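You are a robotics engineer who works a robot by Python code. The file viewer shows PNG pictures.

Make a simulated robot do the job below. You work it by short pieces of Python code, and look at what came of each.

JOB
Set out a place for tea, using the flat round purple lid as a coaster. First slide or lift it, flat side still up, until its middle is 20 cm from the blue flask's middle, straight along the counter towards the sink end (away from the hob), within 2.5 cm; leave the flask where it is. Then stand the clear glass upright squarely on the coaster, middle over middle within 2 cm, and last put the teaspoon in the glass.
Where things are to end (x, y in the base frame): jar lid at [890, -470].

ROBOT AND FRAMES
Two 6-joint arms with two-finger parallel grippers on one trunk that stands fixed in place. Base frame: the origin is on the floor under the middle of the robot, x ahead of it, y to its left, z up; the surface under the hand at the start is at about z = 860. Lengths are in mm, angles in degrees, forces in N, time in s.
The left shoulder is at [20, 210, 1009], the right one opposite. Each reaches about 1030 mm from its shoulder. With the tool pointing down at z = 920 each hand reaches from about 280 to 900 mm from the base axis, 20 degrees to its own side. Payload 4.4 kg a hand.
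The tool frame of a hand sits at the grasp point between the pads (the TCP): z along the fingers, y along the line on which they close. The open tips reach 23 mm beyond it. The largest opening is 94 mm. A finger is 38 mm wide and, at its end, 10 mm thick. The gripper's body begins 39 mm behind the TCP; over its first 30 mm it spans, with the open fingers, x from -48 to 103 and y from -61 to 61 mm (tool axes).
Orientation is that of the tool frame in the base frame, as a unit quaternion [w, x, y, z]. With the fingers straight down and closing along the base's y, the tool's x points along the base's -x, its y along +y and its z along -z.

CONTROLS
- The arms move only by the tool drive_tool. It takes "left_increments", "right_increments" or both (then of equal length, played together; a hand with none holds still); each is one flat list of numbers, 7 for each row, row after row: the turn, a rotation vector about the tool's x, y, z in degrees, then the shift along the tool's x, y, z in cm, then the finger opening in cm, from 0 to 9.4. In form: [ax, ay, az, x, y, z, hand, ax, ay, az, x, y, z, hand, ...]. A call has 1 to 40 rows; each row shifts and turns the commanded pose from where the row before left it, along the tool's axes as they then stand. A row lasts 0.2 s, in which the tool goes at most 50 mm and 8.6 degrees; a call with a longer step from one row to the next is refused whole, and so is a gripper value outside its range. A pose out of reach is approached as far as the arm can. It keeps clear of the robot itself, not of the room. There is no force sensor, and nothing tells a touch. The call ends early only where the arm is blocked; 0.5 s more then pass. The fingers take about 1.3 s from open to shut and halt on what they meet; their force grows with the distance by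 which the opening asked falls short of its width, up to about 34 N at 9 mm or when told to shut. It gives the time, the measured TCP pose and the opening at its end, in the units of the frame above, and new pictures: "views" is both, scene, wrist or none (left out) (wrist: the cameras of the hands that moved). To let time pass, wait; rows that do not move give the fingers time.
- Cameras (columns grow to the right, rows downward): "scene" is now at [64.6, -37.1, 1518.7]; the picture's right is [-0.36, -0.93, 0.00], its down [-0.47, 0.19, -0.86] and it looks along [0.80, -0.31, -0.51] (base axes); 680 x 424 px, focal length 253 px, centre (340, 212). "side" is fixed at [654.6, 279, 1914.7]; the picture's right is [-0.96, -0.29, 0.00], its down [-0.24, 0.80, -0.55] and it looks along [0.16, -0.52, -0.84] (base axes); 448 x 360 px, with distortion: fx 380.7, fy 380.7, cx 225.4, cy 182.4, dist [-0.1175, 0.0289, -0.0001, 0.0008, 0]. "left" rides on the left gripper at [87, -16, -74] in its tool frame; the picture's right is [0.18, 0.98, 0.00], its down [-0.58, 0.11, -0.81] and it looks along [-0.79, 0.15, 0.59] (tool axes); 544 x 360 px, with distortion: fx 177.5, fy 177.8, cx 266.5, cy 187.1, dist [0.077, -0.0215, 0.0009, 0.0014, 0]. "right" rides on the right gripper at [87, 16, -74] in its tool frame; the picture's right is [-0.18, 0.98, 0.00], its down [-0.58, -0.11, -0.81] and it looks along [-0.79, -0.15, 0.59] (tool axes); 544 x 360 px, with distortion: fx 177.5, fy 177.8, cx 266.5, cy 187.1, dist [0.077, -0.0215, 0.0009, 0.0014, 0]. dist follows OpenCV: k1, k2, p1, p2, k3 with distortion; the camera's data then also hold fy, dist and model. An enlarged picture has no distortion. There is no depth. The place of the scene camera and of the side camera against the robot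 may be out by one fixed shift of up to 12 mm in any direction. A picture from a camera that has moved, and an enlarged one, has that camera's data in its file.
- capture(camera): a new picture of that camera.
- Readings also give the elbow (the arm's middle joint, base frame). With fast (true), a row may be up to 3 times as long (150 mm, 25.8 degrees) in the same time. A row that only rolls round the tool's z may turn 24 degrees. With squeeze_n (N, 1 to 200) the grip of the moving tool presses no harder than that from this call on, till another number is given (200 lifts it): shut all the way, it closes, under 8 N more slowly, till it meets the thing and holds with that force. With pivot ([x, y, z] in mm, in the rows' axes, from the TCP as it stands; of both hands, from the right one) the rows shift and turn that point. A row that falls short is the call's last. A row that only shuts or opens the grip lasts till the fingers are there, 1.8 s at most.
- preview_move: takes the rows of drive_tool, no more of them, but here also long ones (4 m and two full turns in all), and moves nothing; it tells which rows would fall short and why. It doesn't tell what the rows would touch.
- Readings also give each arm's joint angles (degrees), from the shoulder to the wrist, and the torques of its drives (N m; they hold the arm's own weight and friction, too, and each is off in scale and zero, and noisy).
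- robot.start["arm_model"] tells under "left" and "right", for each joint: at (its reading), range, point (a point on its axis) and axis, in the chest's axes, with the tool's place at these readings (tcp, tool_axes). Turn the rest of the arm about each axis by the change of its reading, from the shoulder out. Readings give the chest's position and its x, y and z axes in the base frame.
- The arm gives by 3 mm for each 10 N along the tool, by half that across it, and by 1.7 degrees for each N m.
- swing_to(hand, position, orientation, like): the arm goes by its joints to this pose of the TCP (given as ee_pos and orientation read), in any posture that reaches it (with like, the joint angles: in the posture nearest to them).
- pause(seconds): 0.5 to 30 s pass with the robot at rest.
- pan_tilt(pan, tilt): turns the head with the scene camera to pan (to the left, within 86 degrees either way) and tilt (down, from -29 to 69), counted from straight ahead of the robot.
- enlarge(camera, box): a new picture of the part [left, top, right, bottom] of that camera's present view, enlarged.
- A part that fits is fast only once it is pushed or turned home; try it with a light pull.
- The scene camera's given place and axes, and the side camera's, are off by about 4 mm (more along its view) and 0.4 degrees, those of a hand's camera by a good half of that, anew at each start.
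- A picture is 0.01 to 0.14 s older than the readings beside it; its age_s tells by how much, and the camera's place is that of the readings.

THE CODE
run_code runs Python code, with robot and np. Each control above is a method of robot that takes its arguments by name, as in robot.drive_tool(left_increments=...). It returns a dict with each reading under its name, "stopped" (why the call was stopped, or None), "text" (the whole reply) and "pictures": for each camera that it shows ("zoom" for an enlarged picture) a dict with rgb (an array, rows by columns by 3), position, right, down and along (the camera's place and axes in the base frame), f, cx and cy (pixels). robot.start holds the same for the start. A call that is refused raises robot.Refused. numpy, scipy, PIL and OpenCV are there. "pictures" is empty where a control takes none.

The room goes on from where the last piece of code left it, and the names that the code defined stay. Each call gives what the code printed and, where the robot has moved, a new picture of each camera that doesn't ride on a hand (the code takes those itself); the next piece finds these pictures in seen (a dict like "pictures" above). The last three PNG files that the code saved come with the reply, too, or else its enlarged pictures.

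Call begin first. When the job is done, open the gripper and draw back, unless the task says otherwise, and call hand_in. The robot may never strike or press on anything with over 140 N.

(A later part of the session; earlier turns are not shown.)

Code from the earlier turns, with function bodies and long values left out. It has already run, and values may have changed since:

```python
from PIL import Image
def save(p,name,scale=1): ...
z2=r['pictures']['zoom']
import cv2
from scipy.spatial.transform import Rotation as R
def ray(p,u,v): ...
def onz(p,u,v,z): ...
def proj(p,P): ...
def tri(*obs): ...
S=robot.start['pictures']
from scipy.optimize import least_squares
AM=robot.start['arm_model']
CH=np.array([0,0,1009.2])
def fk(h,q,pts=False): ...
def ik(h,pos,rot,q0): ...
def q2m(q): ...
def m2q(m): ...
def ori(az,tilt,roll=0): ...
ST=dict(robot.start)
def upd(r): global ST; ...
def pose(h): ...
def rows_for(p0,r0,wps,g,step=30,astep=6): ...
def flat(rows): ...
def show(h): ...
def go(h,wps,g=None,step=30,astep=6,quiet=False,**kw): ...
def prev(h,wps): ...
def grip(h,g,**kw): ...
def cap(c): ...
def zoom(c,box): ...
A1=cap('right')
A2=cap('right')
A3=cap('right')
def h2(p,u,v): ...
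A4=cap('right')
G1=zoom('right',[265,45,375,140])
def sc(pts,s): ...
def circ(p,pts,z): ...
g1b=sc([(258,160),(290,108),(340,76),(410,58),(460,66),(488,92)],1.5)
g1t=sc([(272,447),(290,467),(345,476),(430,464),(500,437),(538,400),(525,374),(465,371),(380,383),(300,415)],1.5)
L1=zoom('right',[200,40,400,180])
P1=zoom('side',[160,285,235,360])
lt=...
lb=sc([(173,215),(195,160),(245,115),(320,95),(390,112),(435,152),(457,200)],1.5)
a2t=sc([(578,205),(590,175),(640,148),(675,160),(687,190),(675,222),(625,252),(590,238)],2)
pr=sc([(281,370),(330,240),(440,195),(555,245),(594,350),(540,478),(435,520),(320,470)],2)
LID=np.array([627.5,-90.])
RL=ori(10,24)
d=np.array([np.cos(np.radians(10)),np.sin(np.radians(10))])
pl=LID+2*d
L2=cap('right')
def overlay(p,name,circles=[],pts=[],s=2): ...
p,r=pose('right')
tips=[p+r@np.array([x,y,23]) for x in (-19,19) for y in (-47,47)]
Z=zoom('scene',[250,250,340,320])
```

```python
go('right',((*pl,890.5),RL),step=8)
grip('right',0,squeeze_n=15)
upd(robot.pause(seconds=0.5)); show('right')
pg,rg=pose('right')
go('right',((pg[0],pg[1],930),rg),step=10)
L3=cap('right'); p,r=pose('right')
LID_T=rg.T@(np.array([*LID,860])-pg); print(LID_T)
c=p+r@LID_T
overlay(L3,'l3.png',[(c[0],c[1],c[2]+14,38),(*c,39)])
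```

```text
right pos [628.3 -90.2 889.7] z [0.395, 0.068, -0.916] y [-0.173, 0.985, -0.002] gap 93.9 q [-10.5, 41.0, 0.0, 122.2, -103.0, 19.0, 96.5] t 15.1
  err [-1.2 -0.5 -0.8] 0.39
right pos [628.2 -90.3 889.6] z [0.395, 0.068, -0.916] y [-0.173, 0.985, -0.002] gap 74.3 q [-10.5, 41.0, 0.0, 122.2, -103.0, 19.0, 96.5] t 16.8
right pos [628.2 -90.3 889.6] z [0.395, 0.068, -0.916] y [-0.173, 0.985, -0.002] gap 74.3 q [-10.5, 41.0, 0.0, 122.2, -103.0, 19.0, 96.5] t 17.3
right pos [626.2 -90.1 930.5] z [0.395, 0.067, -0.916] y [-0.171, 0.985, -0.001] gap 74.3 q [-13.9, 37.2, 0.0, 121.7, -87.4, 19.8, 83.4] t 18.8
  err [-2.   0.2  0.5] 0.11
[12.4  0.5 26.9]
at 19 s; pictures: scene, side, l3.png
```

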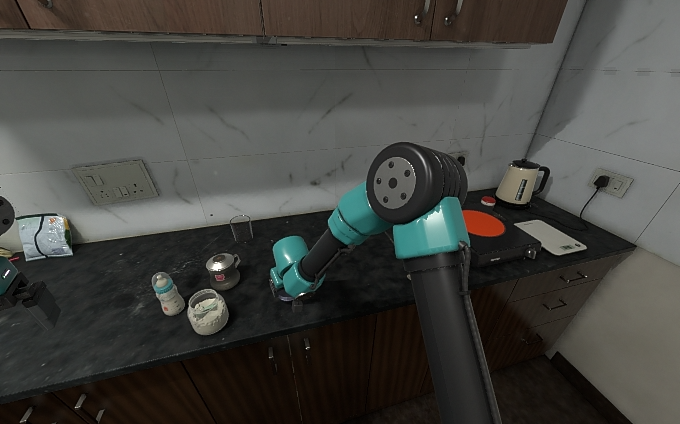

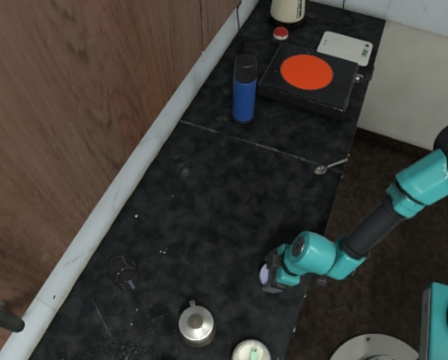

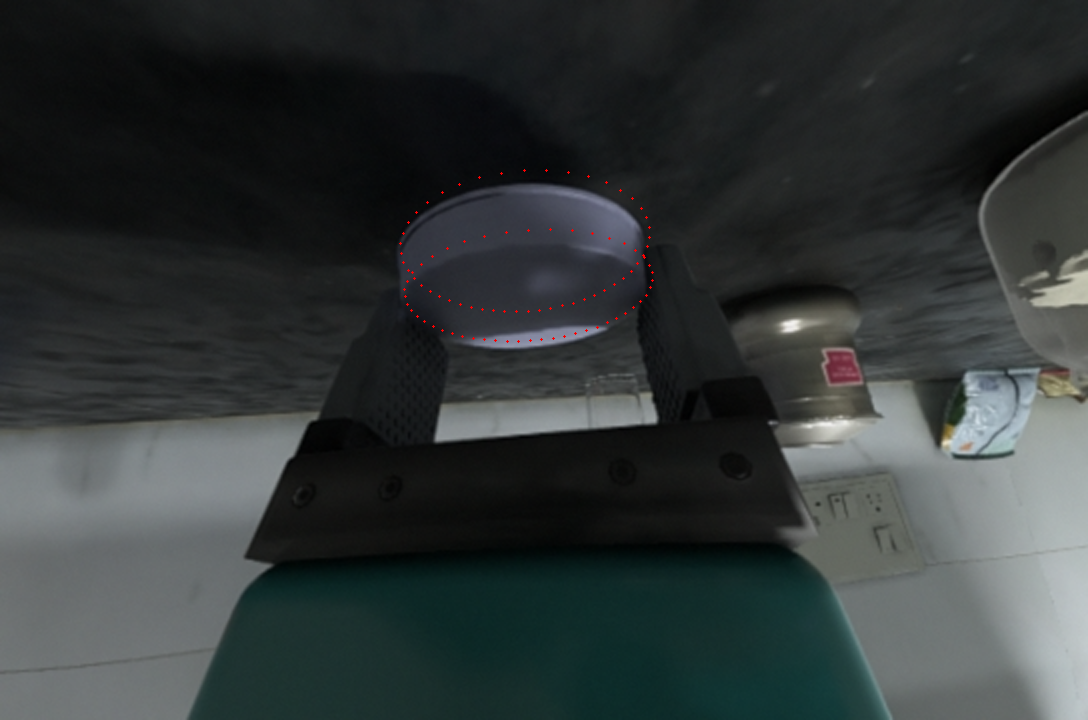

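```python
RL2=ori(-17,23.7)
d2=np.array([np.cos(np.radians(-17)),np.sin(np.radians(-17))])
wp=[((760,-260,950),ori(-5,23.7)),((888,-469.5,930),RL2)]
prev('right',wp)
go('right',wp[0],step=25)
F0=cap('right')
go('right',wp[1],step=25)
L4=cap('right'); p,r=pose('right'); c=p+r@LID_T
overlay(F0,'f0.png',[(890,-670,860,36)])
overlay(L4,'l4.png',[(c[0],c[1],c[2]+14,38),(*c,39),(890,-670,860,36)])
```

```text
every row is in reach
right pos [ 763.3 -259.9  950.3] z [0.404, -0.03, -0.914] y [0.081, 0.997, 0.003] gap 74.3 q [-3.3, 42.5, 0.0, 94.2, -50.3, 28.2, 45.7] t 21.0
  err [3.3 0.1 0.3] 0.43
right pos [ 887.6 -469.9  928.4] z [0.383, -0.116, -0.917] y [0.291, 0.957, 0.0] gap 74.3 q [9.4, 65.8, 0.0, 34.1, -26.0, 54.4, 13.9] t 23.5
  err [-0.4 -0.4 -1.6] 0.15
at 23 s; pictures: scene, side, f0.png, l4.png
```

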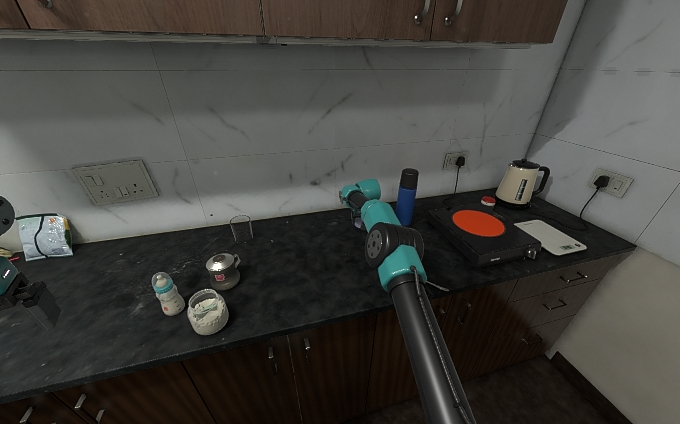

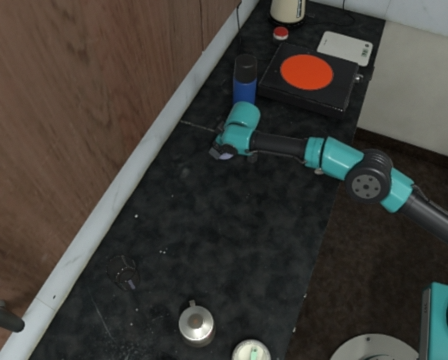

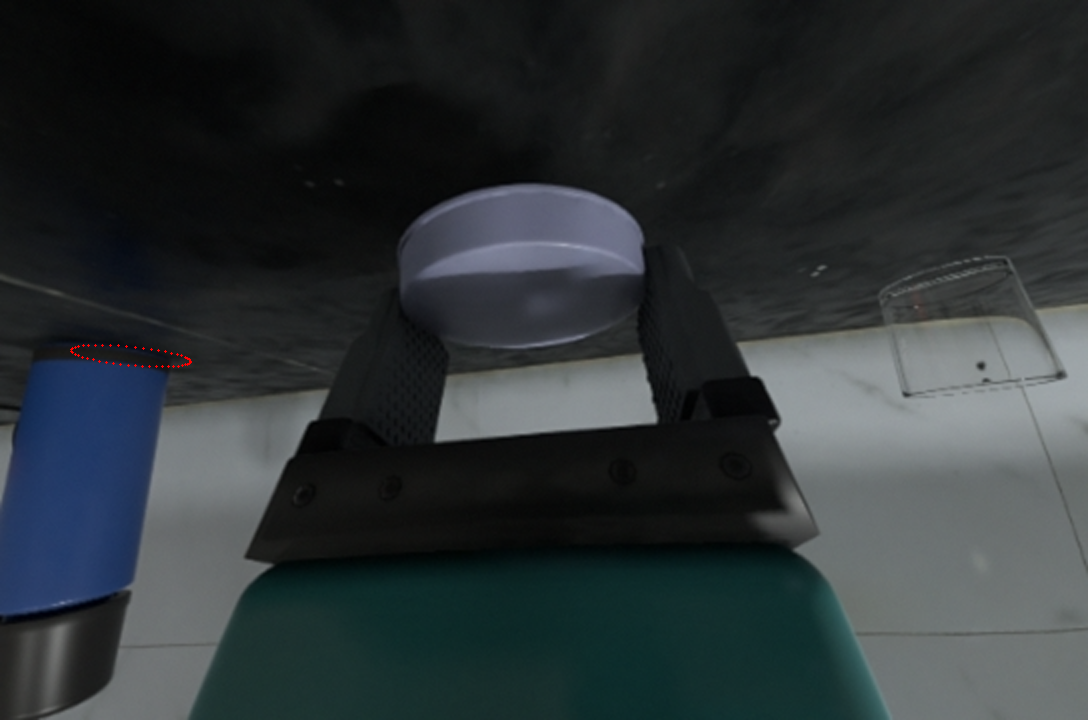

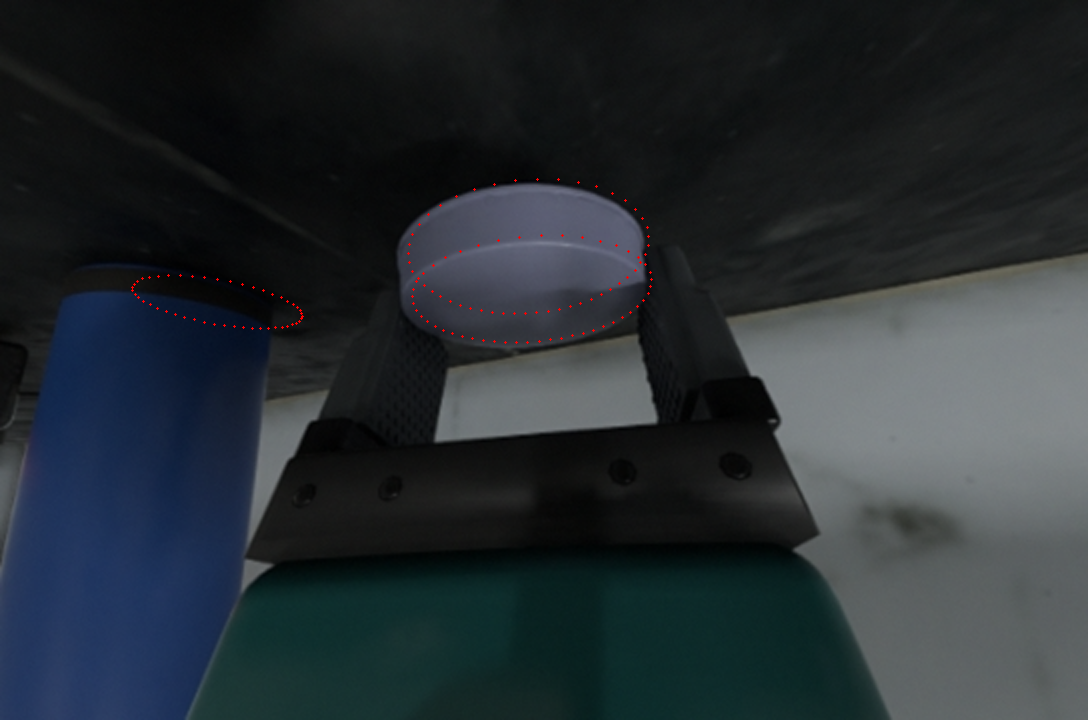

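```python
obs=[(L4,[(58,320),(35,410),(8,545)],[(269,345),(258,460),(245,560)]),
     (F0,[(29,375),(12,460)],[(165,380),(150,480),(135,570)]),
     (A2,[(195,430),(155,492),(118,555)],[(256,447),(225,505),(196,560)])]
def res(x):
    out=[]
    for p,Ls,Rs in obs:
        for s,pts in ((1,Ls),(-1,Rs)):
            for u,v in sc(pts,2):
                o,d=ray(p,u,v); n=np.array([-d[1],d[0]]); n/=np.linalg.norm(n)
                out.append(n@(x[:2]-o[:2])-s*x[2])
    return out
s=least_squares(res,[880,-670,36]); print(s.x,s.fun)
print('front edge',[onz(S['left'],*sc([q],2)[0],860) for q in [(50,52),(500,78),(1000,108)]],[onz(A2,*sc([q],2)[0],860) for q in [(50,72),(300,36),(560,8)]],[onz(A1,*sc([q],2)[0],860) for q in [(5,110),(160,8)]])
print('back edge',[onz(A4,*sc([q],2)[0],860) for q in [(10,156),(400,198),(850,238)]],[onz(A3,*sc([q],2)[0],860) for q in [(10,350),(250,384),(900,468)]])
sd=S['side']
print('side front',[onz(sd,*q,868) for q in [(288,340),(316,245),(343,175),(380,45)]])
print('side back',[onz(sd,*q,868) for q in [(31,355),(100,245),(180,122),(240,30)]])
```

```text
[ 869.6 -665.2   36.4] [ 0.2  0.8  0.2 -0.6 -1.1 -0.7  0.7 -0.1  0.3 -0.4 -0.4  0.4  0.2 -2.3
  0.6  1.1  1.2]
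front edge [array([ 504.2, -296.9,  860. ]), array([536.6,  76. , 860. ]), array([586.2, 527.9, 860. ])] [array([ 489.6, -428.4,  860. ]), array([ 503. , -271.9,  860. ]), array([ 517.9, -128.7,  860. ])] [array([ 463. , -737.5,  860. ]), array([ 477.9, -574.7,  860. ])]
back edge [array([1108.6, -443.5,  860. ]), array([1135.1, -173.1,  860. ]), array([1217.5,  603.1,  860. ])] [array([1079.3, -678.3,  860. ]), array([1112.2, -457.8,  860. ]), array([1220.7,  620.9,  860. ])]
side front [array([551.7,  51.7, 868. ]), array([ 529.3, -239.3,  868. ]), array([ 484. , -517.8,  868. ]), array([  404.3, -1281. ,   868. ])]
side back [array([1186.9,  297. ,  868. ]), array([1149.1,  -49.1,  868. ]), array([1090.7, -579.5,  868. ]), array([ 1031.6, -1187.2,   868. ])]
at 23 s; pictures: none, as the robot has not moved
```

```python
go('right',((888.5,-468.5,898),RL2),step=10)
go('right',((888.5,-468.5,889.3),RL2),step=4)
L5=cap('right')
grip('right',8.4); grip('right',9.4)
go('right',((886,-468,935),RL2),step=10)
L6=cap('right')
go('right',((800,-440,1000),ori(-17,12)),step=20)
L7=zoom('right',[190,40,360,160])
overlay(L6,'l6.png',[(890,-470,874,38),(890,-470,860,39)])
overlay(L7,'l7.png',[(890,-470,874,38),(890,-470,860,39)],s=1.5)
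```

```text
right pos [ 888.4 -467.7  898.5] z [0.383, -0.116, -0.917] y [0.291, 0.957, 0.0] gap 74.3 q [10.0, 67.1, 0.0, 36.1, -26.8, 51.3, 15.0] t 24.6
  err [-0.1  0.8  0.5] 0.15
right pos [ 888.4 -468.5  889.5] z [0.39, -0.119, -0.913] y [0.291, 0.957, -0.001] gap 74.3 q [10.3, 67.3, 0.0, 37.1, -27.3, 49.6, 15.5] t 25.6
  err [-0.1  0.   0.2] 0.36
right pos [ 888.2 -468.5  889.7] z [0.389, -0.123, -0.913] y [0.299, 0.954, -0.001] gap 84.4 q [10.2, 67.2, 0.0, 37.4, -27.6, 49.5, 16.3] t 26.3
right pos [ 888.2 -468.4  889.7] z [0.39, -0.119, -0.913] y [0.291, 0.957, -0.001] gap 94.1 q [10.3, 67.2, 0.0, 37.3, -27.5, 49.5, 15.8] t 27.1
right pos [ 886.8 -468.7  936.1] z [0.382, -0.121, -0.916] y [0.296, 0.955, -0.003] gap 94.1 q [9.2, 65.4, 0.0, 34.2, -26.1, 54.8, 14.1] t 28.6
  err [ 0.8 -0.7  1.1] 0.27
right pos [ 798.8 -440.5  999.3] z [0.199, -0.056, -0.978] y [0.294, 0.956, 0.005] gap 94.1 q [6.6, 49.3, 0.0, 58.1, -24.8, 60.0, 18.6] t 30.2
  err [-1.2 -0.5 -0.7] 0.31
at 30 s; pictures: scene, side, l6.png, l7.png
```

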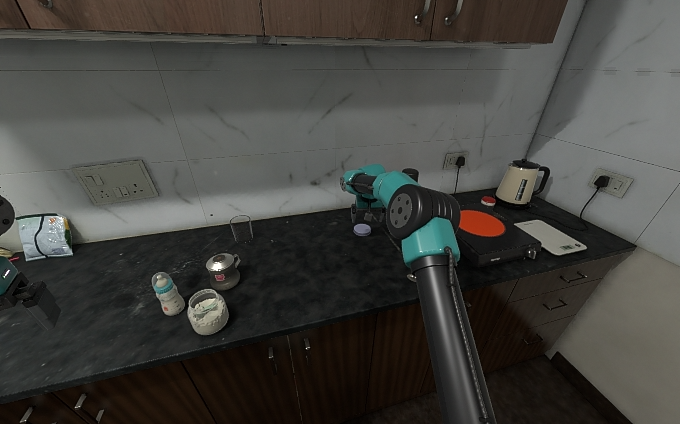

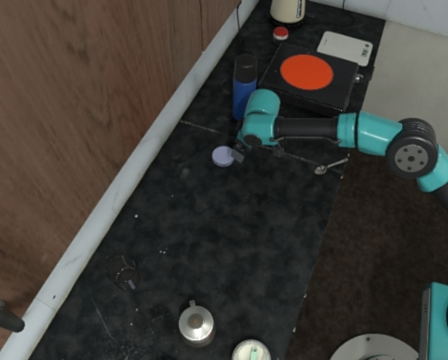

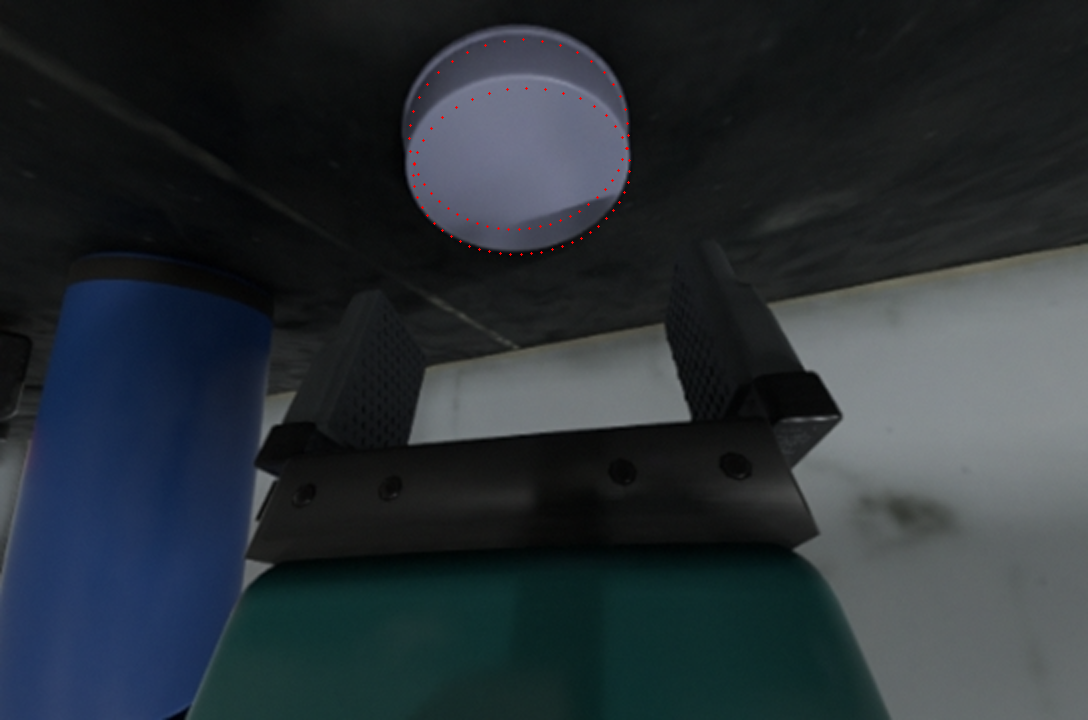

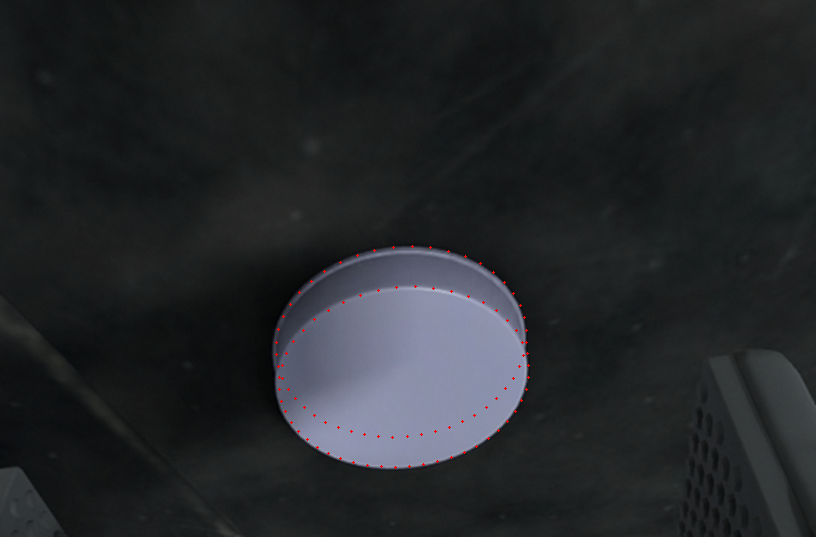

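```python
COAST=np.array([889.,-470.])
def links(h,q):
    m=AM[h]; Rm=np.eye(3); t=np.zeros(3); P=[];A=[]
    for i in range(7):
        a=np.array(m['axis'][i]); p=np.array(m['point'][i])
        P.append(Rm@p+t+CH);A.append(Rm@a)
        if np.linalg.norm(a)<.5: continue
        Ri=R.from_rotvec(a/np.linalg.norm(a)*np.radians(q[i]-m['at'][i])).as_matrix()
        t=Rm@(p-Ri@p)+t; Rm=Rm@Ri
    fe=P[4]+A[4]*((P[5]-P[4])@A[4])
    return dict(elbow=P[3],fa=P[4],fe=fe,wrist=P[5],a6=A[5])
GL=np.array([1019.,28.])
def allik(h,pos,rot):
    sols=[]
    for q5 in (-150,-90,-20,20,90,150):
        for q6 in (-30,30):
            for q7 in (-130,0,130):
                q,e=ik(h,np.array(pos,float),rot,[0,60,0,40,q5,q6,q7])
                if e<.5 and not any(np.abs(q-s).max()<1 for s in sols): sols.append(q)
    return sols
for short in (0,10):
  for az in (13,22,30):
    for tilt in (70,78,86):
        dd=np.array([np.cos(np.radians(az)),np.sin(np.radians(az))])
        P=np.r_[GL-short*dd,930]
        for q in allik('right',P,ori(az,tilt,180)):
            L=links('right',q); print(short,az,tilt,q,'el',L['elbow'],'fe',L['fe'],'w',L['wrist'])
```

```text
10 13 70 [  -9.5   86.4    0.    29.7 -124.8    5.   -74.7] el [ 482.8 -132.9 1025.1] fe [828.7 -35.1 926.5] w [847.2 -11.7 990.6]
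10 13 70 [ -15.3   94.5    0.    10.9  -49.9   12.3 -148. ] el [466.4 -68.  977.9] fe [821.3  43.8 955.4] w [847.2 -11.8 990.6]
10 13 78 [ -13.7  100.3    0.     3.1  -65.9    5.9 -133. ] el [459.9 -66.6 929.3] fe [819.3  31.3 916.3] w [840.6 -13.3 966.9]
10 22 70 [ -11.6   85.9    0.    30.8  -76.8   -2.  -124.9] el [ 479.8 -118.5 1034.1] fe [822.   -8.  936.1] w [855.6 -38.1 990.6]
10 22 70 [  -7.8   88.     0.    24.6 -124.4   -6.5  -78.8] el [ 484.4 -141.3 1007.4] fe [838.7 -59.7 925.4] w [855.6 -38.1 990.6]
10 22 78 [ -14.    87.7    0.    25.5  -30.    -5.2 -170.6] el [ 474.9  -95.3 1027.5] fe [820.9  23.1 955.5] w [849.2 -40.7 966.8]
10 22 78 [  -7.5   98.3    0.     5.6 -119.8  -10.1  -82.5] el [ 472.9 -116.7  927.9] fe [839.2 -54.7 898.3] w [849.2 -40.6 966.9]
10 22 86 [ -11.1  101.     0.     3.7  -67.9   -8.9 -132.9] el [462.8 -83.8 917.3] fe [824.7   1.3 890.8] w [846.1 -42.  942.4]
10 30 78 [  -9.7   87.8    0.    28.4  -73.2  -14.5 -131.5] el [ 482.2 -127.6 1014.2] fe [827.5 -28.6 915.1] w [860.5 -63.6 966.9]
10 30 78 [  -7.2   94.5    0.    13.9 -102.9  -16.6 -101.6] el [ 479.3 -128.4  956.6] fe [840.9 -58.5 899.1] w [860.4 -63.6 966.9]
10 30 86 [ -10.4   89.6    0.    26.5  -55.   -20.1 -148.6] el [ 480.2 -117.2 1002.4] fe [825.1 -14.4 905.6] w [857.5 -65.4 942.4]
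10 30 86 [  -8.6   97.3    0.    11.1  -78.1  -18.5 -124.9] el [ 473.4 -110.5  938.8] fe [833.8 -32.3 884.6] w [857.5 -65.4 942.4]
at 30 s; pictures: none, as the robot has not moved
```

```python
L=links('right',ST['right_joint angles']); print(L)
W=zoom('side',[225,75,385,185])
def circ3(c,a,r,n=24):
    a=a/np.linalg.norm(a); u=np.cross(a,[0.1,0.2,1]);u/=np.linalg.norm(u);v=np.cross(a,u)
    return [c+r*(np.cos(t)*u+np.sin(t)*v) for t in np.linspace(0,2*np.pi,n,endpoint=False)]
a6=(L['fe']-L['wrist']);a6/=np.linalg.norm(a6)
off=np.array([5,-5,8])
pts=circ3(L['wrist']-45*a6+off,a6,45)+circ3(L['wrist']+115*a6+off,a6,45)+circ3(L['fa']+off,L['fe']-L['fa'],45)+[L['wrist']+off,L['fe']+off,L['elbow']+off,pose('right')[0]+off]
overlay(W,'w.png',pts=pts,s=2.3)
out=[]
for short in (5,10,14):
  for q5 in range(-160,165,20):
    for q6 in (-30,-20,-12,-6,0,6,12,20,30):
      def f(x):
        q=[x[0],x[1],0,x[2],q5,q6,x[3]];p,r=fk('right',q); dd=r[:2,2]/np.linalg.norm(r[:2,2])
        return np.r_[p-np.r_[GL-short*dd,932],(r[2,1])*200]
      q7=(-200-q5+180)%360-180
      s=least_squares(f,[-10,85,25,np.clip(q7,-170,170)],bounds=([-129,-84,2,-172],[129,118,147,172]),max_nfev=30)
      if np.linalg.norm(s.fun)<.5:
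        x=s.x;q=np.array([x[0],x[1],0,x[2],q5,q6,x[3]]);p,r=fk('right',q);L=links('right',q)
        if r[2,0]<0: continue
        a=(L['fe']-L['wrist'])/71
        segs=[L['wrist']+a*t for t in np.linspace(0,75,6)]+[L['fe']+(L['elbow']-L['fe'])*t for t in np.linspace(0,1,20)]+[L['wrist']+r[:,2]*t for t in (40,80)]
        segs=np.array(segs)
        pot=[np.array([783,99,z,42]) for z in (880,910,940,950)]+[np.array([813,47,940,10])]
        cp=min((np.linalg.norm(segs-o[:3],axis=1)-o[3]).min() for o in pot)-52
        cz=segs[:,2].min()-860-52
        out.append((min(cp,cz),short,round(cp),round(cz),q,round(np.degrees(np.arctan2(r[1,2],r[0,2])),1),round(np.degrees(np.arccos(-r[2,2])),1)))
out.sort(key=lambda o:-o[0])
for sh in (5,10,14):
    for o in [o for o in out if o[1]==sh][:10]: print(o[1:])
```

```text
{'elbow': array([ 398.8, -344.7, 1251.4]), 'fa': array([ 523.2, -359.4, 1249.9]), 'fe': array([ 762.1, -359.5, 1169.7]), 'wrist': array([ 763.5, -430.1, 1174. ]), 'a6': array([-0. ,  1. , -0.1])}
(5, 9, 9, array([ -10.4,   88.7,    0. ,   25.5, -100. ,    0. , -100.9]), np.float64(18.2), np.float64(70.9))
(5, 22, 5, array([  -9.1,   89.6,    0. ,   23. , -120. ,    0. ,  -80.9]), np.float64(16.4), np.float64(71.9))
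(5, 7, 5, array([ -10. ,   89.2,    0. ,   24.6, -120. ,    6. ,  -78.9]), np.float64(11.5), np.float64(72.1))
(5, 3, 8, array([ -10.7,   89. ,    0. ,   25.2,  -80. ,   -6. , -122.5]), np.float64(23.9), np.float64(74.1))
(5, 19, 3, array([  -8.1,   92.2,    0. ,   16.6, -140. ,    0. ,  -60.6]), np.float64(14.1), np.float64(75.1))
(5, 24, 3, array([  -9.4,   89.8,    0. ,   23.2, -100. ,   -6. , -102.8]), np.float64(23.0), np.float64(72.9))
(5, 8, 1, array([  -8.8,   90.7,    0. ,   20.9, -140. ,    6. ,  -59.3]), np.float64(10.3), np.float64(75.8))
(5, 33, -2, array([  -8.2,   92.4,    0. ,   16.8, -120. ,   -6. ,  -82.3]), np.float64(20.5), np.float64(73.8))
(5, 18, -5, array([  -9.7,   91.2,    0. ,   21.6,  -80. ,  -12. , -123.5]), np.float64(27.5), np.float64(78.3))
(5, -5, 3, array([ -11.3,   90.5,    0. ,   23.2,  -60. ,  -12. , -142.6]), np.float64(26.5), np.float64(81.0))
(10, 26, 24, array([  -7. ,   91.3,    0. ,   14.4, -160. ,   -6. ,  -41.4]), np.float64(16.0), np.float64(73.1))
(10, 18, 21, array([  -7.3,   88.8,    0. ,   20.7, -160. ,    0. ,  -40.7]), np.float64(13.7), np.float64(74.2))
(10, 39, 16, array([  -7.3,   88.9,    0. ,   21.2, -140. ,   -6. ,  -62.5]), np.float64(19.4), np.float64(70.7))
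(10, 28, 15, array([  -8. ,   87.3,    0. ,   25.6, -140. ,    0. ,  -61. ]), np.float64(15.6), np.float64(71.2))
(10, 26, 14, array([  -9.1,   86.3,    0. ,   29.1, -120. ,    0. ,  -81.2]), np.float64(17.5), np.float64(69.3))
(10, 14, 11, array([  -8.7,   86.8,    0. ,   28. , -140. ,    6. ,  -59.4]), np.float64(11.5), np.float64(72.7))
(10, 26, 11, array([  -9.3,   86.4,    0. ,   29.4, -100. ,   -6. , -103.4]), np.float64(24.1), np.float64(70.3))
(10, 40, 11, array([  -8.1,   87.4,    0. ,   26.1, -120. ,   -6. ,  -83.2]), np.float64(22.2), np.float64(69.9))
(10, 11, 17, array([ -10.4,   85.7,    0. ,   30.9, -100. ,    0. , -101.3]), np.float64(19.1), np.float64(68.5))
(10, 11, 13, array([ -10. ,   86.1,    0. ,   30.5, -120. ,    6. ,  -79. ]), np.float64(12.4), np.float64(69.6))
(14, 39, 34, array([  -6.5,   90.9,    0. ,   13.4, -160. ,  -12. ,  -42.6]), np.float64(19.3), np.float64(69.8))
(14, 33, 33, array([  -6.9,   87.7,    0. ,   21.1, -160. ,   -6. ,  -41.9]), np.float64(17.2), np.float64(70.2))
(14, 26, 27, array([-12.1,  90.9,   0. ,   6.9,  60. ,   6. , 100. ]), np.float64(20.0), np.float64(85.7))
(14, 24, 32, array([-13.4,  90.7,   0. ,   8.5,  40. ,   6. , 120. ]), np.float64(20.9), np.float64(82.9))
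(14, 23, 28, array([  -7.3,   86.3,    0. ,   25.3, -160. ,    0. ,  -40.9]), np.float64(14.5), np.float64(72.2))
(14, 44, 22, array([  -7.3,   86.4,    0. ,   25.9, -140. ,   -6. ,  -62.9]), np.float64(20.3), np.float64(68.7))
(14, 22, 24, array([-10.7,  90.9,   0. ,   6.6,  80. ,   6. ,  80. ]), np.float64(18.6), np.float64(87.5))
(14, 53, 21, array([  -6.5,   88.8,    0. ,   20. , -140. ,  -12. ,  -64.2]), np.float64(23.9), np.float64(69.0))
(14, 31, 21, array([  -8. ,   85.3,    0. ,   29.4, -140. ,    0. ,  -61.3]), np.float64(16.2), np.float64(69.6))
(14, 28, 18, array([  -9. ,   84.4,    0. ,   32.5, -120. ,    0. ,  -81.5]), np.float64(18.0), np.float64(67.8))
at 30 s; pictures: w.png
```

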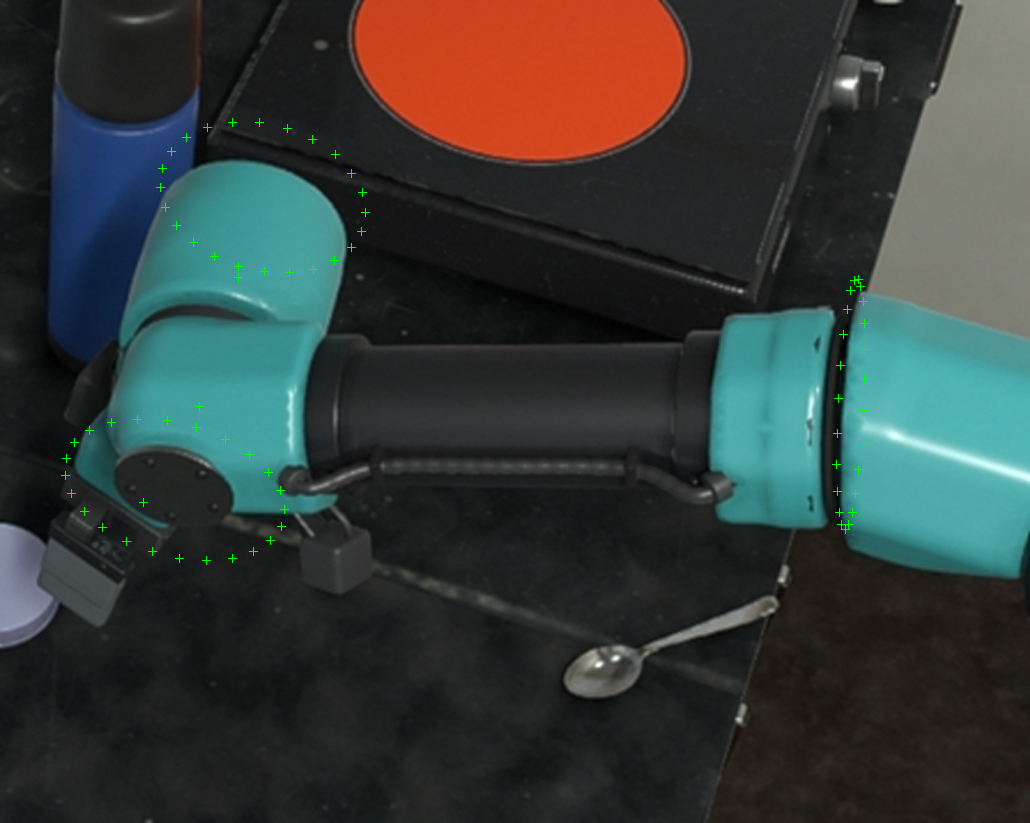

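```python
def cyl(c,a,t0,t1,r,n=16,m=4):
    return np.array([p for t in np.linspace(t0,t1,m) for p in circ3(c+a*t,a,r,n)])
def body(h,q):
    L=links(h,q);p,r=fk(h,q); a=L['fe']-L['wrist'];a/=np.linalg.norm(a); f=L['fa']-L['fe'];lf=np.linalg.norm(f);f/=lf
    B=[cyl(L['wrist'],a,-38,33,45),cyl(L['wrist'],a,33,105,40),cyl(L['wrist'],a,113,114,28,m=1),cyl(L['fe'],f,0,50,44,m=3),cyl(L['fe'],f,50,lf-50,34,m=10),cyl(L['fe'],f,lf-50,lf+60,55,m=4),
       np.array([L['fe']+f*t+a*52 for t in np.linspace(30,lf-50,12)]),cyl(L['wrist'],r[:,2],0,75,45),
       np.array([p+r@np.array([x,y,z]) for x in (-45,0,45) for y in (-65,65) for z in (-39,-70,-105)])]
    return np.vstack(B)
HD=np.array([32,-56.]);HD/=np.linalg.norm(HD)
def potd(B):
    rr=np.linalg.norm(B[:,:2]-[783,99],axis=1)
    d1=np.hypot(np.maximum(rr-46,0),np.maximum(B[:,2]-972,0))
    hp=np.array([[783+HD[0]*t,99+HD[1]*t,z] for t in (45,60) for z in (905,920,935,948)])
    d2=np.linalg.norm(B[:,None]-hp[None],axis=2).min(1)-7
    return min(d1.min(),d2.min())
def clr(q,h='right'):
    B=body(h,q); Bc=B[B[:,0]>480]
    return round(potd(B)),round(Bc[:,2].min()-860)
def gp(az,short,z): return np.r_[GL-short*np.array([np.cos(np.radians(az)),np.sin(np.radians(az))]),z]
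for az in (22,26,30,34,38):
  for tilt in (64,68,72,76):
    q=np.array([-10,70,0,60,-50,-25,-150.]); txt=[]
    for short in (80,60,45,35,25,20,16,12,8,4):
        q,e=ik('right',gp(az,short,934),ori(az,tilt,180),q)
        if e>.3: break
        if short in (60,20,16,12,8,4): txt.append(f"s{short}:{clr(q)} q4 {q[3]:.0f} q5 {q[4]:.0f} q6 {q[5]:.0f}")
    print(az,tilt,' | '.join(txt))
```

```text
22 64 
22 68 
22 72 
22 76 
26 64 
26 68 
26 72 
26 76 
30 64 s60:(46, 51) q4 55 q5 -70 q6 -8
30 68 s60:(33, 47) q4 55 q5 -53 q6 -11 | s20:(58, 25) q4 28 q5 -123 q6 -15
30 72 s60:(28, 43) q4 55 q5 -44 q6 -14 | s20:(29, 23) q4 37 q5 -80 q6 -12 | s16:(40, 18) q4 33 q5 -90 q6 -12
30 76 s60:(27, 40) q4 55 q5 -39 q6 -19 | s20:(13, 23) q4 38 q5 -62 q6 -14 | s16:(16, 17) q4 35 q5 -68 q6 -14 | s12:(23, 11) q4 31 q5 -77 q6 -14
34 64 s60:(61, 44) q4 53 q5 -92 q6 -13
34 68 s60:(59, 43) q4 54 q5 -72 q6 -15
34 72 s60:(50, 42) q4 55 q5 -60 q6 -18 | s20:(64, 14) q4 30 q5 -103 q6 -18
34 76 s60:(45, 38) q4 55 q5 -53 q6 -21 | s20:(42, 10) q4 35 q5 -81 q6 -18 | s16:(52, 6) q4 30 q5 -89 q6 -18
38 64 s60:(70, 40) q4 48 q5 -108 q6 -19
38 68 s60:(70, 34) q4 51 q5 -89 q6 -19
38 72 s60:(71, 29) q4 52 q5 -75 q6 -21
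38 76 s60:(67, 25) q4 53 q5 -67 q6 -24
at 30 s; pictures: none, as the robot has not moved
```

```python
def rim_res(x,p,pts,z,r):
    a=np.linspace(0,2*np.pi,720); C=proj(p,np.stack([x[0]+r*np.cos(a),x[1]+r*np.sin(a),z+0*a],1))
    dist=np.linalg.norm(np.r_[x[:2],z]-p['position'])
    return [np.linalg.norm(C-np.array(q),axis=1).min()*dist/p['f'] for q in pts]
f0t=sc([(903,395),(1067,376),(985,390)],2); f0b=sc([(878,298),(1008,257),(945,266)],2)
def gres(x):
    return rim_res(x,G1,g1t,x[2],x[3])+rim_res(x,G1,g1b,861,x[4])+rim_res(x,F0,f0t,x[2],x[3])+rim_res(x,F0,f0b,861,x[4])
s=least_squares(gres,[1019,28,953,40,35.3],diff_step=1e-4); print(s.x,s.fun)
overlay(F0,'f0.png',[(1019,28,953,40),(1019,28,861,35.3)])
for az in (24,27,30,33):
  for tilt in (70,72,74,76):
    q=np.array([-10,80,0,40,-70,-15,-130.]); txt=[]
    for short in (25,20,17,14,12,10,8,6):
        q,e=ik('right',gp(az,short,938),ori(az,tilt,180),q)
        if e>.3: break
        if short<=17: txt.append(f"s{short}:{clr(q)} {q[3]:.0f},{q[4]:.0f},{q[5]:.0f}")
    print(az,tilt,' | '.join(txt))
```

```text
[1020.8   29.1  952.4   40.7   36.2] [0.5 1.  0.1 0.1 0.2 1.  1.4 0.1 0.3 0.3 1.1 0.3 0.2 0.6 0.  0.2 0.6 0.6
 1.1 1.8 0.4 1.8]
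24 70 s17:(-3, 43) 36,-63,-3 | s14:(3, 34) 34,-75,-4 | s12:(16, 29) 33,-86,-5
24 72 s17:(0, 47) 35,-50,-4 | s14:(-2, 42) 33,-58,-4 | s12:(-3, 36) 32,-64,-4 | s10:(1, 29) 31,-72,-5 | s8:(13, 23) 29,-84,-5
24 74 s17:(0, 45) 34,-41,-5 | s14:(0, 45) 33,-47,-5 | s12:(0, 42) 31,-52,-5 | s10:(-1, 36) 30,-57,-5 | s8:(-2, 29) 29,-64,-5 | s6:(3, 21) 27,-74,-6
24 76 
27 70 s17:(27, 29) 36,-86,-8 | s14:(50, 24) 32,-102,-9
27 72 s17:(8, 32) 36,-70,-8 | s14:(16, 27) 34,-78,-8 | s12:(25, 23) 32,-85,-9 | s10:(43, 18) 28,-99,-10
27 74 s17:(1, 35) 36,-59,-9 | s14:(5, 29) 34,-65,-9 | s12:(8, 25) 33,-70,-9 | s10:(14, 21) 31,-77,-9 | s8:(25, 16) 28,-86,-10
27 76 s17:(0, 36) 36,-52,-10 | s14:(0, 31) 34,-57,-10 | s12:(0, 27) 32,-61,-10 | s10:(2, 23) 31,-65,-10 | s8:(8, 18) 29,-71,-10 | s6:(17, 12) 26,-81,-10
30 70 s17:(60, 23) 30,-109,-13
30 72 s17:(38, 23) 34,-88,-12 | s14:(54, 18) 30,-99,-13
30 74 s17:(23, 22) 35,-75,-12 | s14:(31, 18) 33,-82,-13 | s12:(39, 15) 30,-89,-13
30 76 s17:(16, 22) 36,-67,-14 | s14:(20, 18) 33,-72,-13 | s12:(23, 15) 31,-77,-13 | s10:(30, 12) 28,-83,-14
33 70 
33 72 s17:(64, 17) 25,-111,-18
33 74 s17:(53, 15) 32,-92,-16
33 76 s17:(40, 13) 33,-81,-17 | s14:(48, 9) 29,-89,-17
at 30 s; pictures: f0.png
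```

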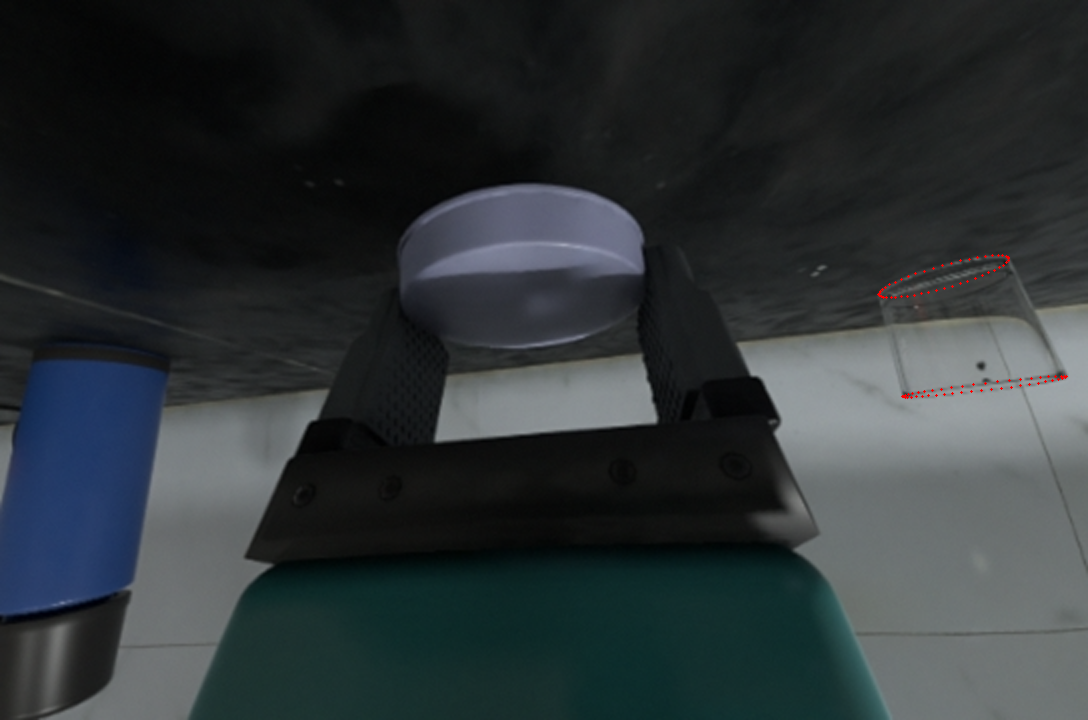

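```python
GL=np.array([1020.5,29.])
def sim(wps,q=None,start=None,h='right',every=3,step=15,astep=4):
    q=np.array(ST[h+'_joint angles'] if q is None else q,float)
    p0,r0=start if start is not None else pose(h)
    for p1,r1 in wps:
        p1=np.array(p1,float); rv=R.from_matrix(r0.T@r1).as_rotvec()
        n=int(max(1,np.ceil(np.linalg.norm(p1-p0)/step),np.ceil(np.degrees(np.linalg.norm(rv))/astep)))
        mc=[999,999];md=0;me=0
        for i in range(1,n+1):
            q2,e=ik(h,p0+(p1-p0)*i/n,r0@R.from_rotvec(rv*i/n).as_matrix(),q); md=max(md,np.abs(q2-q).max()); q=q2; me=max(me,e)
            mc=np.minimum(mc,clr(q,h))
        print(p1,'q',q,'minclr',mc,'maxstep %.1f err %.2f'%(md,me))
        p0,r0=p1,r1
    return q
wpA=[((780,-330,1040),ori(10,20,-70)),((820,-220,1040),ori(30,45,-130)),((880,-110,1010),ori(38,68,-180))]
wpB=[(gp(36,95,960),ori(36,72,180)),(gp(33,60,940),ori(33,73,180)),(gp(31,35,938),ori(31,73,180)),(gp(29.5,16,938),ori(29.5,73,180))]
sim(wpA+wpB)
prev('right',wpA+wpB)
```

```text
[ 780. -330. 1040.] q [ -0.8  40.7   0.   74.7 -21.9  46.5 -70. ] minclr [347 169] maxstep 3.9 err 0.00
[ 820. -220. 1040.] q [  -4.6   42.5    0.    75.8    5.8   23.6 -166.9] minclr [240 152] maxstep 6.7 err 0.00
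[ 880. -110. 1010.] q [  -3.9   52.3    0.    83.1  -66.5  -22.9 -148.6] minclr [136 123] maxstep 63.9 err 36.14
[943.6 -26.8 960. ] q [  -8.5   66.9    0.    64.6  -58.5  -20.6 -151.6] minclr [66 69] maxstep 2.9 err 0.00
[970.2  -3.7 940. ] q [  -9.9   73.5    0.    54.3  -55.6  -17.3 -151.8] minclr [42 48] maxstep 3.7 err 0.00
[990.5  11.  938. ] q [ -10.4   78.6    0.    44.6  -62.9  -13.6 -142.9] minclr [23 37] maxstep 5.5 err 0.00
[1006.6   21.1  938. ] q [  -9.3   84.6    0.    32.8  -85.4  -11.8 -119.8] minclr [21 20] maxstep 15.4 err 0.00
right hand would fall short: row 24, 25, 26, 27, 28, 29, 31, 32, 33 (row 24: joint 6 at its end (1 is at the shoulder); short by 17.0 mm and 9.0 degrees; another posture of the arm reaches the last pose)
at 30 s; pictures: scene, side
```

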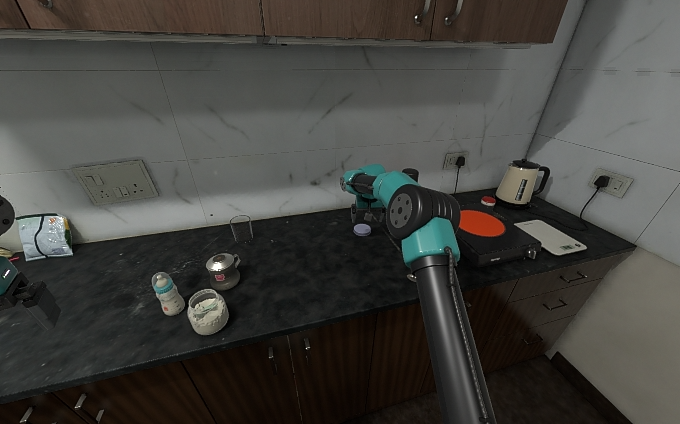

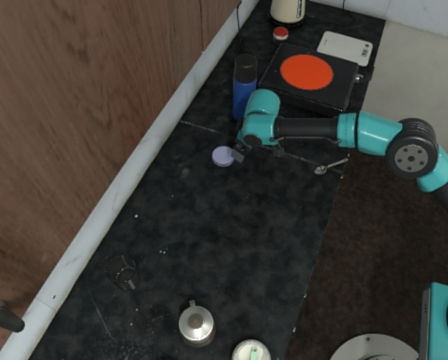

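```python
go('right',((760,-270,1100),ori(0,15,-60)))
Pt=np.array([830,-190,1090.]);Rt=ori(35,70,180)
qt,e=ik('right',Pt,Rt,[-3.9,52.3,0,83.1,-66.5,-22.9,-148.6]);print(qt,e)
q0=np.array(ST['right_joint angles'])
for t in np.linspace(0,1,6): print(fk('right',q0+(qt-q0)*t)[0],clr(q0+(qt-q0)*t))
r=upd(robot.swing_to(hand='right',position=Pt.tolist(),orientation=m2q(Rt),like=qt.tolist())); print(r['stopped']); show('right')
wpA=[((880,-110,1010),ori(38,70,180))]
sim(wpA+wpB); prev('right',wpA+wpB)
```

```text
right pos [ 760.4 -269.3 1100.4] z [0.259, -0.001, -0.966] y [-0.836, 0.5, -0.225] gap 94.1 q [-8.1, 38.4, 0.0, 73.9, -25.8, 57.5, -42.5] t 33.2
  err [0.4 0.7 0.4] 0.08
[  -0.3   39.7    0.    93.3  -67.9  -24.5 -147.3] 6.369170457817192e-13
[ 760.4 -269.  1100.7] (302, 258)
[ 797.5 -277.6 1092.2] (312, 235)
[ 826.4 -273.  1089.7] (315, 209)
[ 843.5 -254.9 1090. ] (282, 193)
[ 845.4 -225.6 1090.5] (255, 191)
[ 830. -190. 1090.] (239, 201)
None
right pos [ 830.7 -190.6 1089.6] z [0.771, 0.535, -0.346] y [0.57, -0.822, -0.0] gap 94.1 q [-0.4, 39.6, 0.0, 93.3, -67.7, -24.2, -147.2] t 36.4
[ 880. -110. 1010.] q [  -3.9   52.5    0.    83.4  -63.1  -24.8 -151.8] minclr [135 121] maxstep 1.5 err 0.00
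[943.6 -26.8 960. ] q [  -8.5   66.9    0.    64.6  -58.5  -20.6 -151.6] minclr [66 69] maxstep 2.9 err 0.00
[970.2  -3.7 940. ] q [  -9.9   73.5    0.    54.3  -55.6  -17.3 -151.8] minclr [42 48] maxstep 3.7 err 0.00
[990.5  11.  938. ] q [ -10.4   78.6    0.    44.6  -62.9  -13.6 -142.9] minclr [23 37] maxstep 5.5 err 0.00
[1006.6   21.1  938. ] q [  -9.3   84.6    0.    32.8  -85.4  -11.8 -119.8] minclr [21 20] maxstep 15.4 err 0.00
every row is in reach
at 36 s; pictures: scene, side
```

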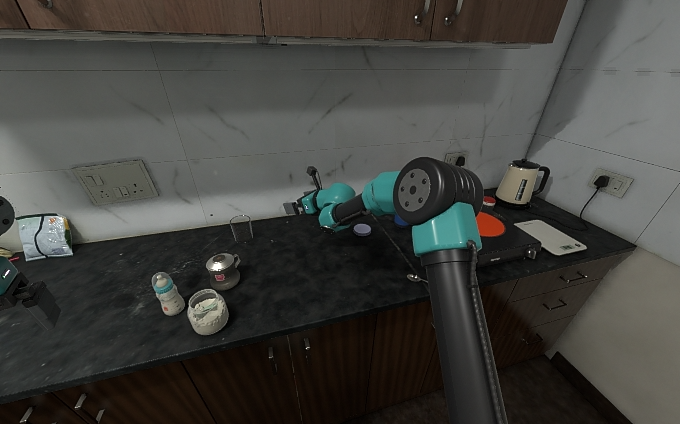

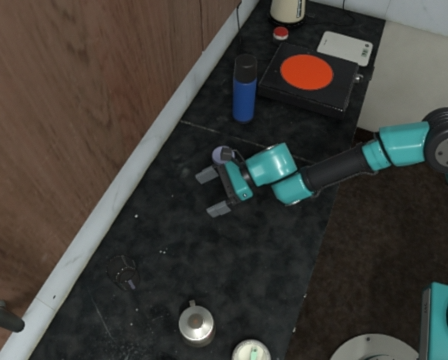

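```python
def cp(az,short,z): return np.r_[COAST-short*np.array([np.cos(np.radians(az)),np.sin(np.radians(az))]),z]
Rg=ori(29.5,73,180)
wpC=[(gp(29.5,22,955),Rg),(gp(30,60,985),ori(30,73,180)),((880,-200,1000),ori(26,73,180)),(cp(8,16,990),ori(8,73,180)),(cp(8,16,952),ori(8,73,180)),(cp(8,90,960),ori(8,73,180))]
sim(wpC,q=[-9.3,84.6,0,32.8,-85.4,-11.8,-119.8],start=wpB[-1])
go('right',wpA+wpB[:1],step=20,astep=4)
B0=cap('right')
overlay(B0,'b0.png',[(*GL,952.5,40.5),(*GL,861,36),(783,99,960,42)])
```

```text
[1001.4   18.2  955. ] q [ -10.4   80.8    0.    38.5  -74.9  -11.1 -130. ] minclr [23 32] maxstep 6.3 err 0.00
[968.5  -1.  985. ] q [ -12.3   70.1    0.    55.   -47.8  -12.9 -156.9] minclr [21 60] maxstep 11.2 err 0.00
[ 880. -200. 1000.] q [  -0.6   50.4    0.    85.4  -41.1  -25.7 -169.5] minclr [56 94] maxstep 3.1 err 0.00
[ 873.2 -472.2  990. ] q [  16.8   48.8    0.    78.   -46.4  -24.2 -163.3] minclr [218  98] maxstep 0.9 err 0.00
[ 873.2 -472.2  952. ] q [  17.6   51.6    0.    77.8  -44.   -26.5 -166.5] minclr [435  60] maxstep 1.2 err 0.00
[ 799.9 -482.5  960. ] q [  20.    43.5    0.    92.5  -40.8  -32.5 -172. ] minclr [440  62] maxstep 3.2 err 2.56
right pos [942.8 -26.3 960.4] z [0.765, 0.566, -0.309] y [0.594, -0.805, -0.003] gap 94.1 q [-8.5, 66.8, 0.0, 64.7, -59.6, -21.0, -150.6] t 39.5
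  err [-0.8  0.5  0.4] 0.47
at 40 s; pictures: scene, side, b0.png
```

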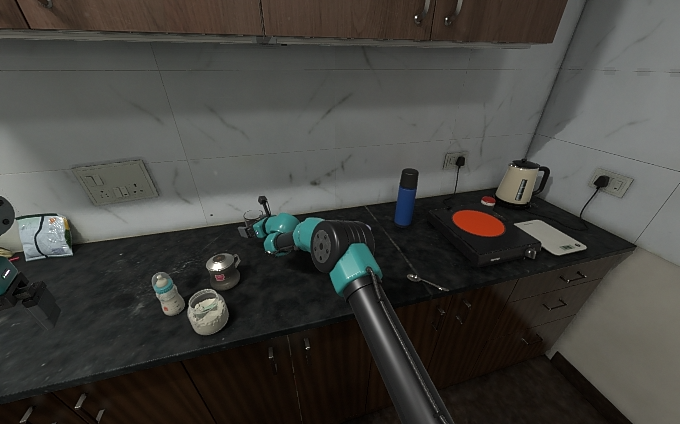

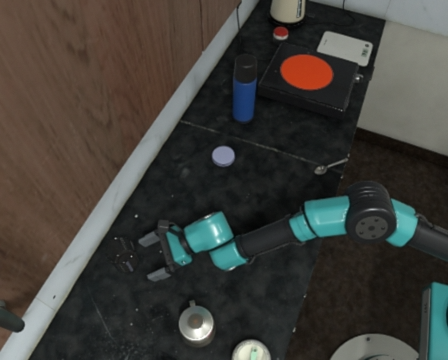

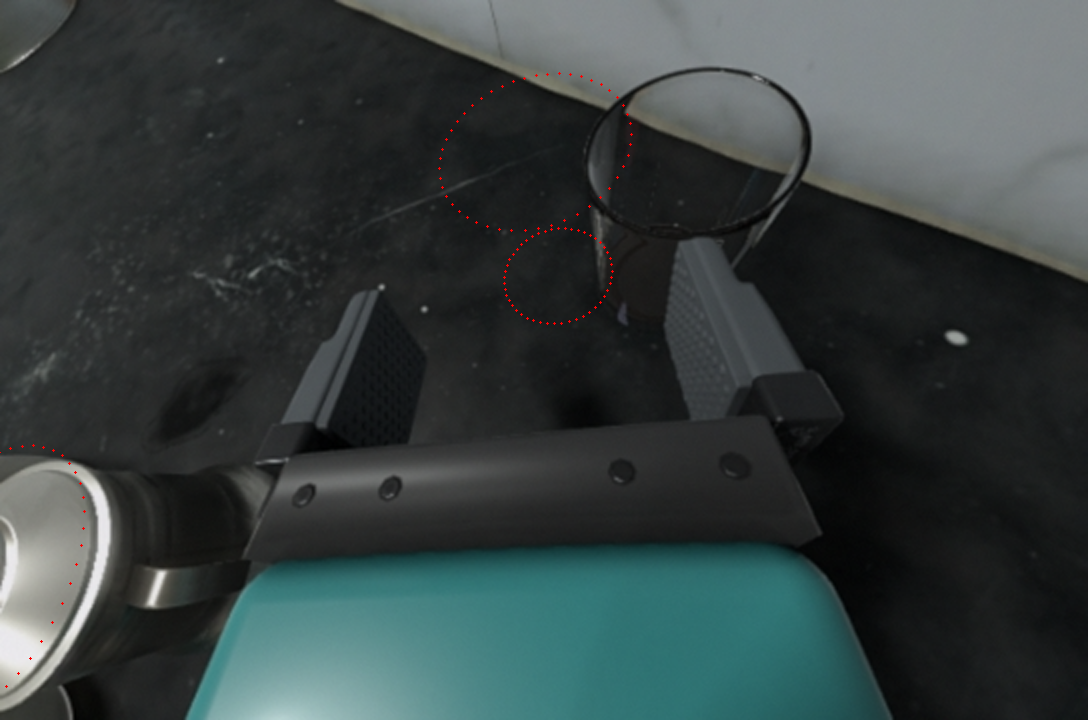

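```python
upd(robot.pause(seconds=1.5))
B1=cap('right')
G4=zoom('right',[275,20,425,175])
G5=zoom('side',[95,225,165,295])
b0t=sc([(584,165),(610,107),(660,76),(720,67),(780,86),(811,135),(795,195),(740,232),(680,240),(620,225)],2)
for z in (948,952.5,957): print(z,circ(B0,b0t,z))
print(np.abs(B1['rgb'].astype(int)-B0['rgb']).mean())
overlay(B1,'b1.png',[tuple(circ(B0,b0t,952.5)[:2])+(952.5,40.5),tuple(circ(B0,b0t,952.5)[:2])+(861,36)])
save(G4,'g4.png',2);save(G5,'g5.png',2)
```

```text
948 [1046.2  -28.6   41.2    1.2]
952.5 [1041.3  -30.    39.7    1.2]
957 [1036.3  -31.3   38.1    1.1]
1.1471558415032679
at 41 s; pictures: scene, side, b1.png, g4.png, g5.png
```

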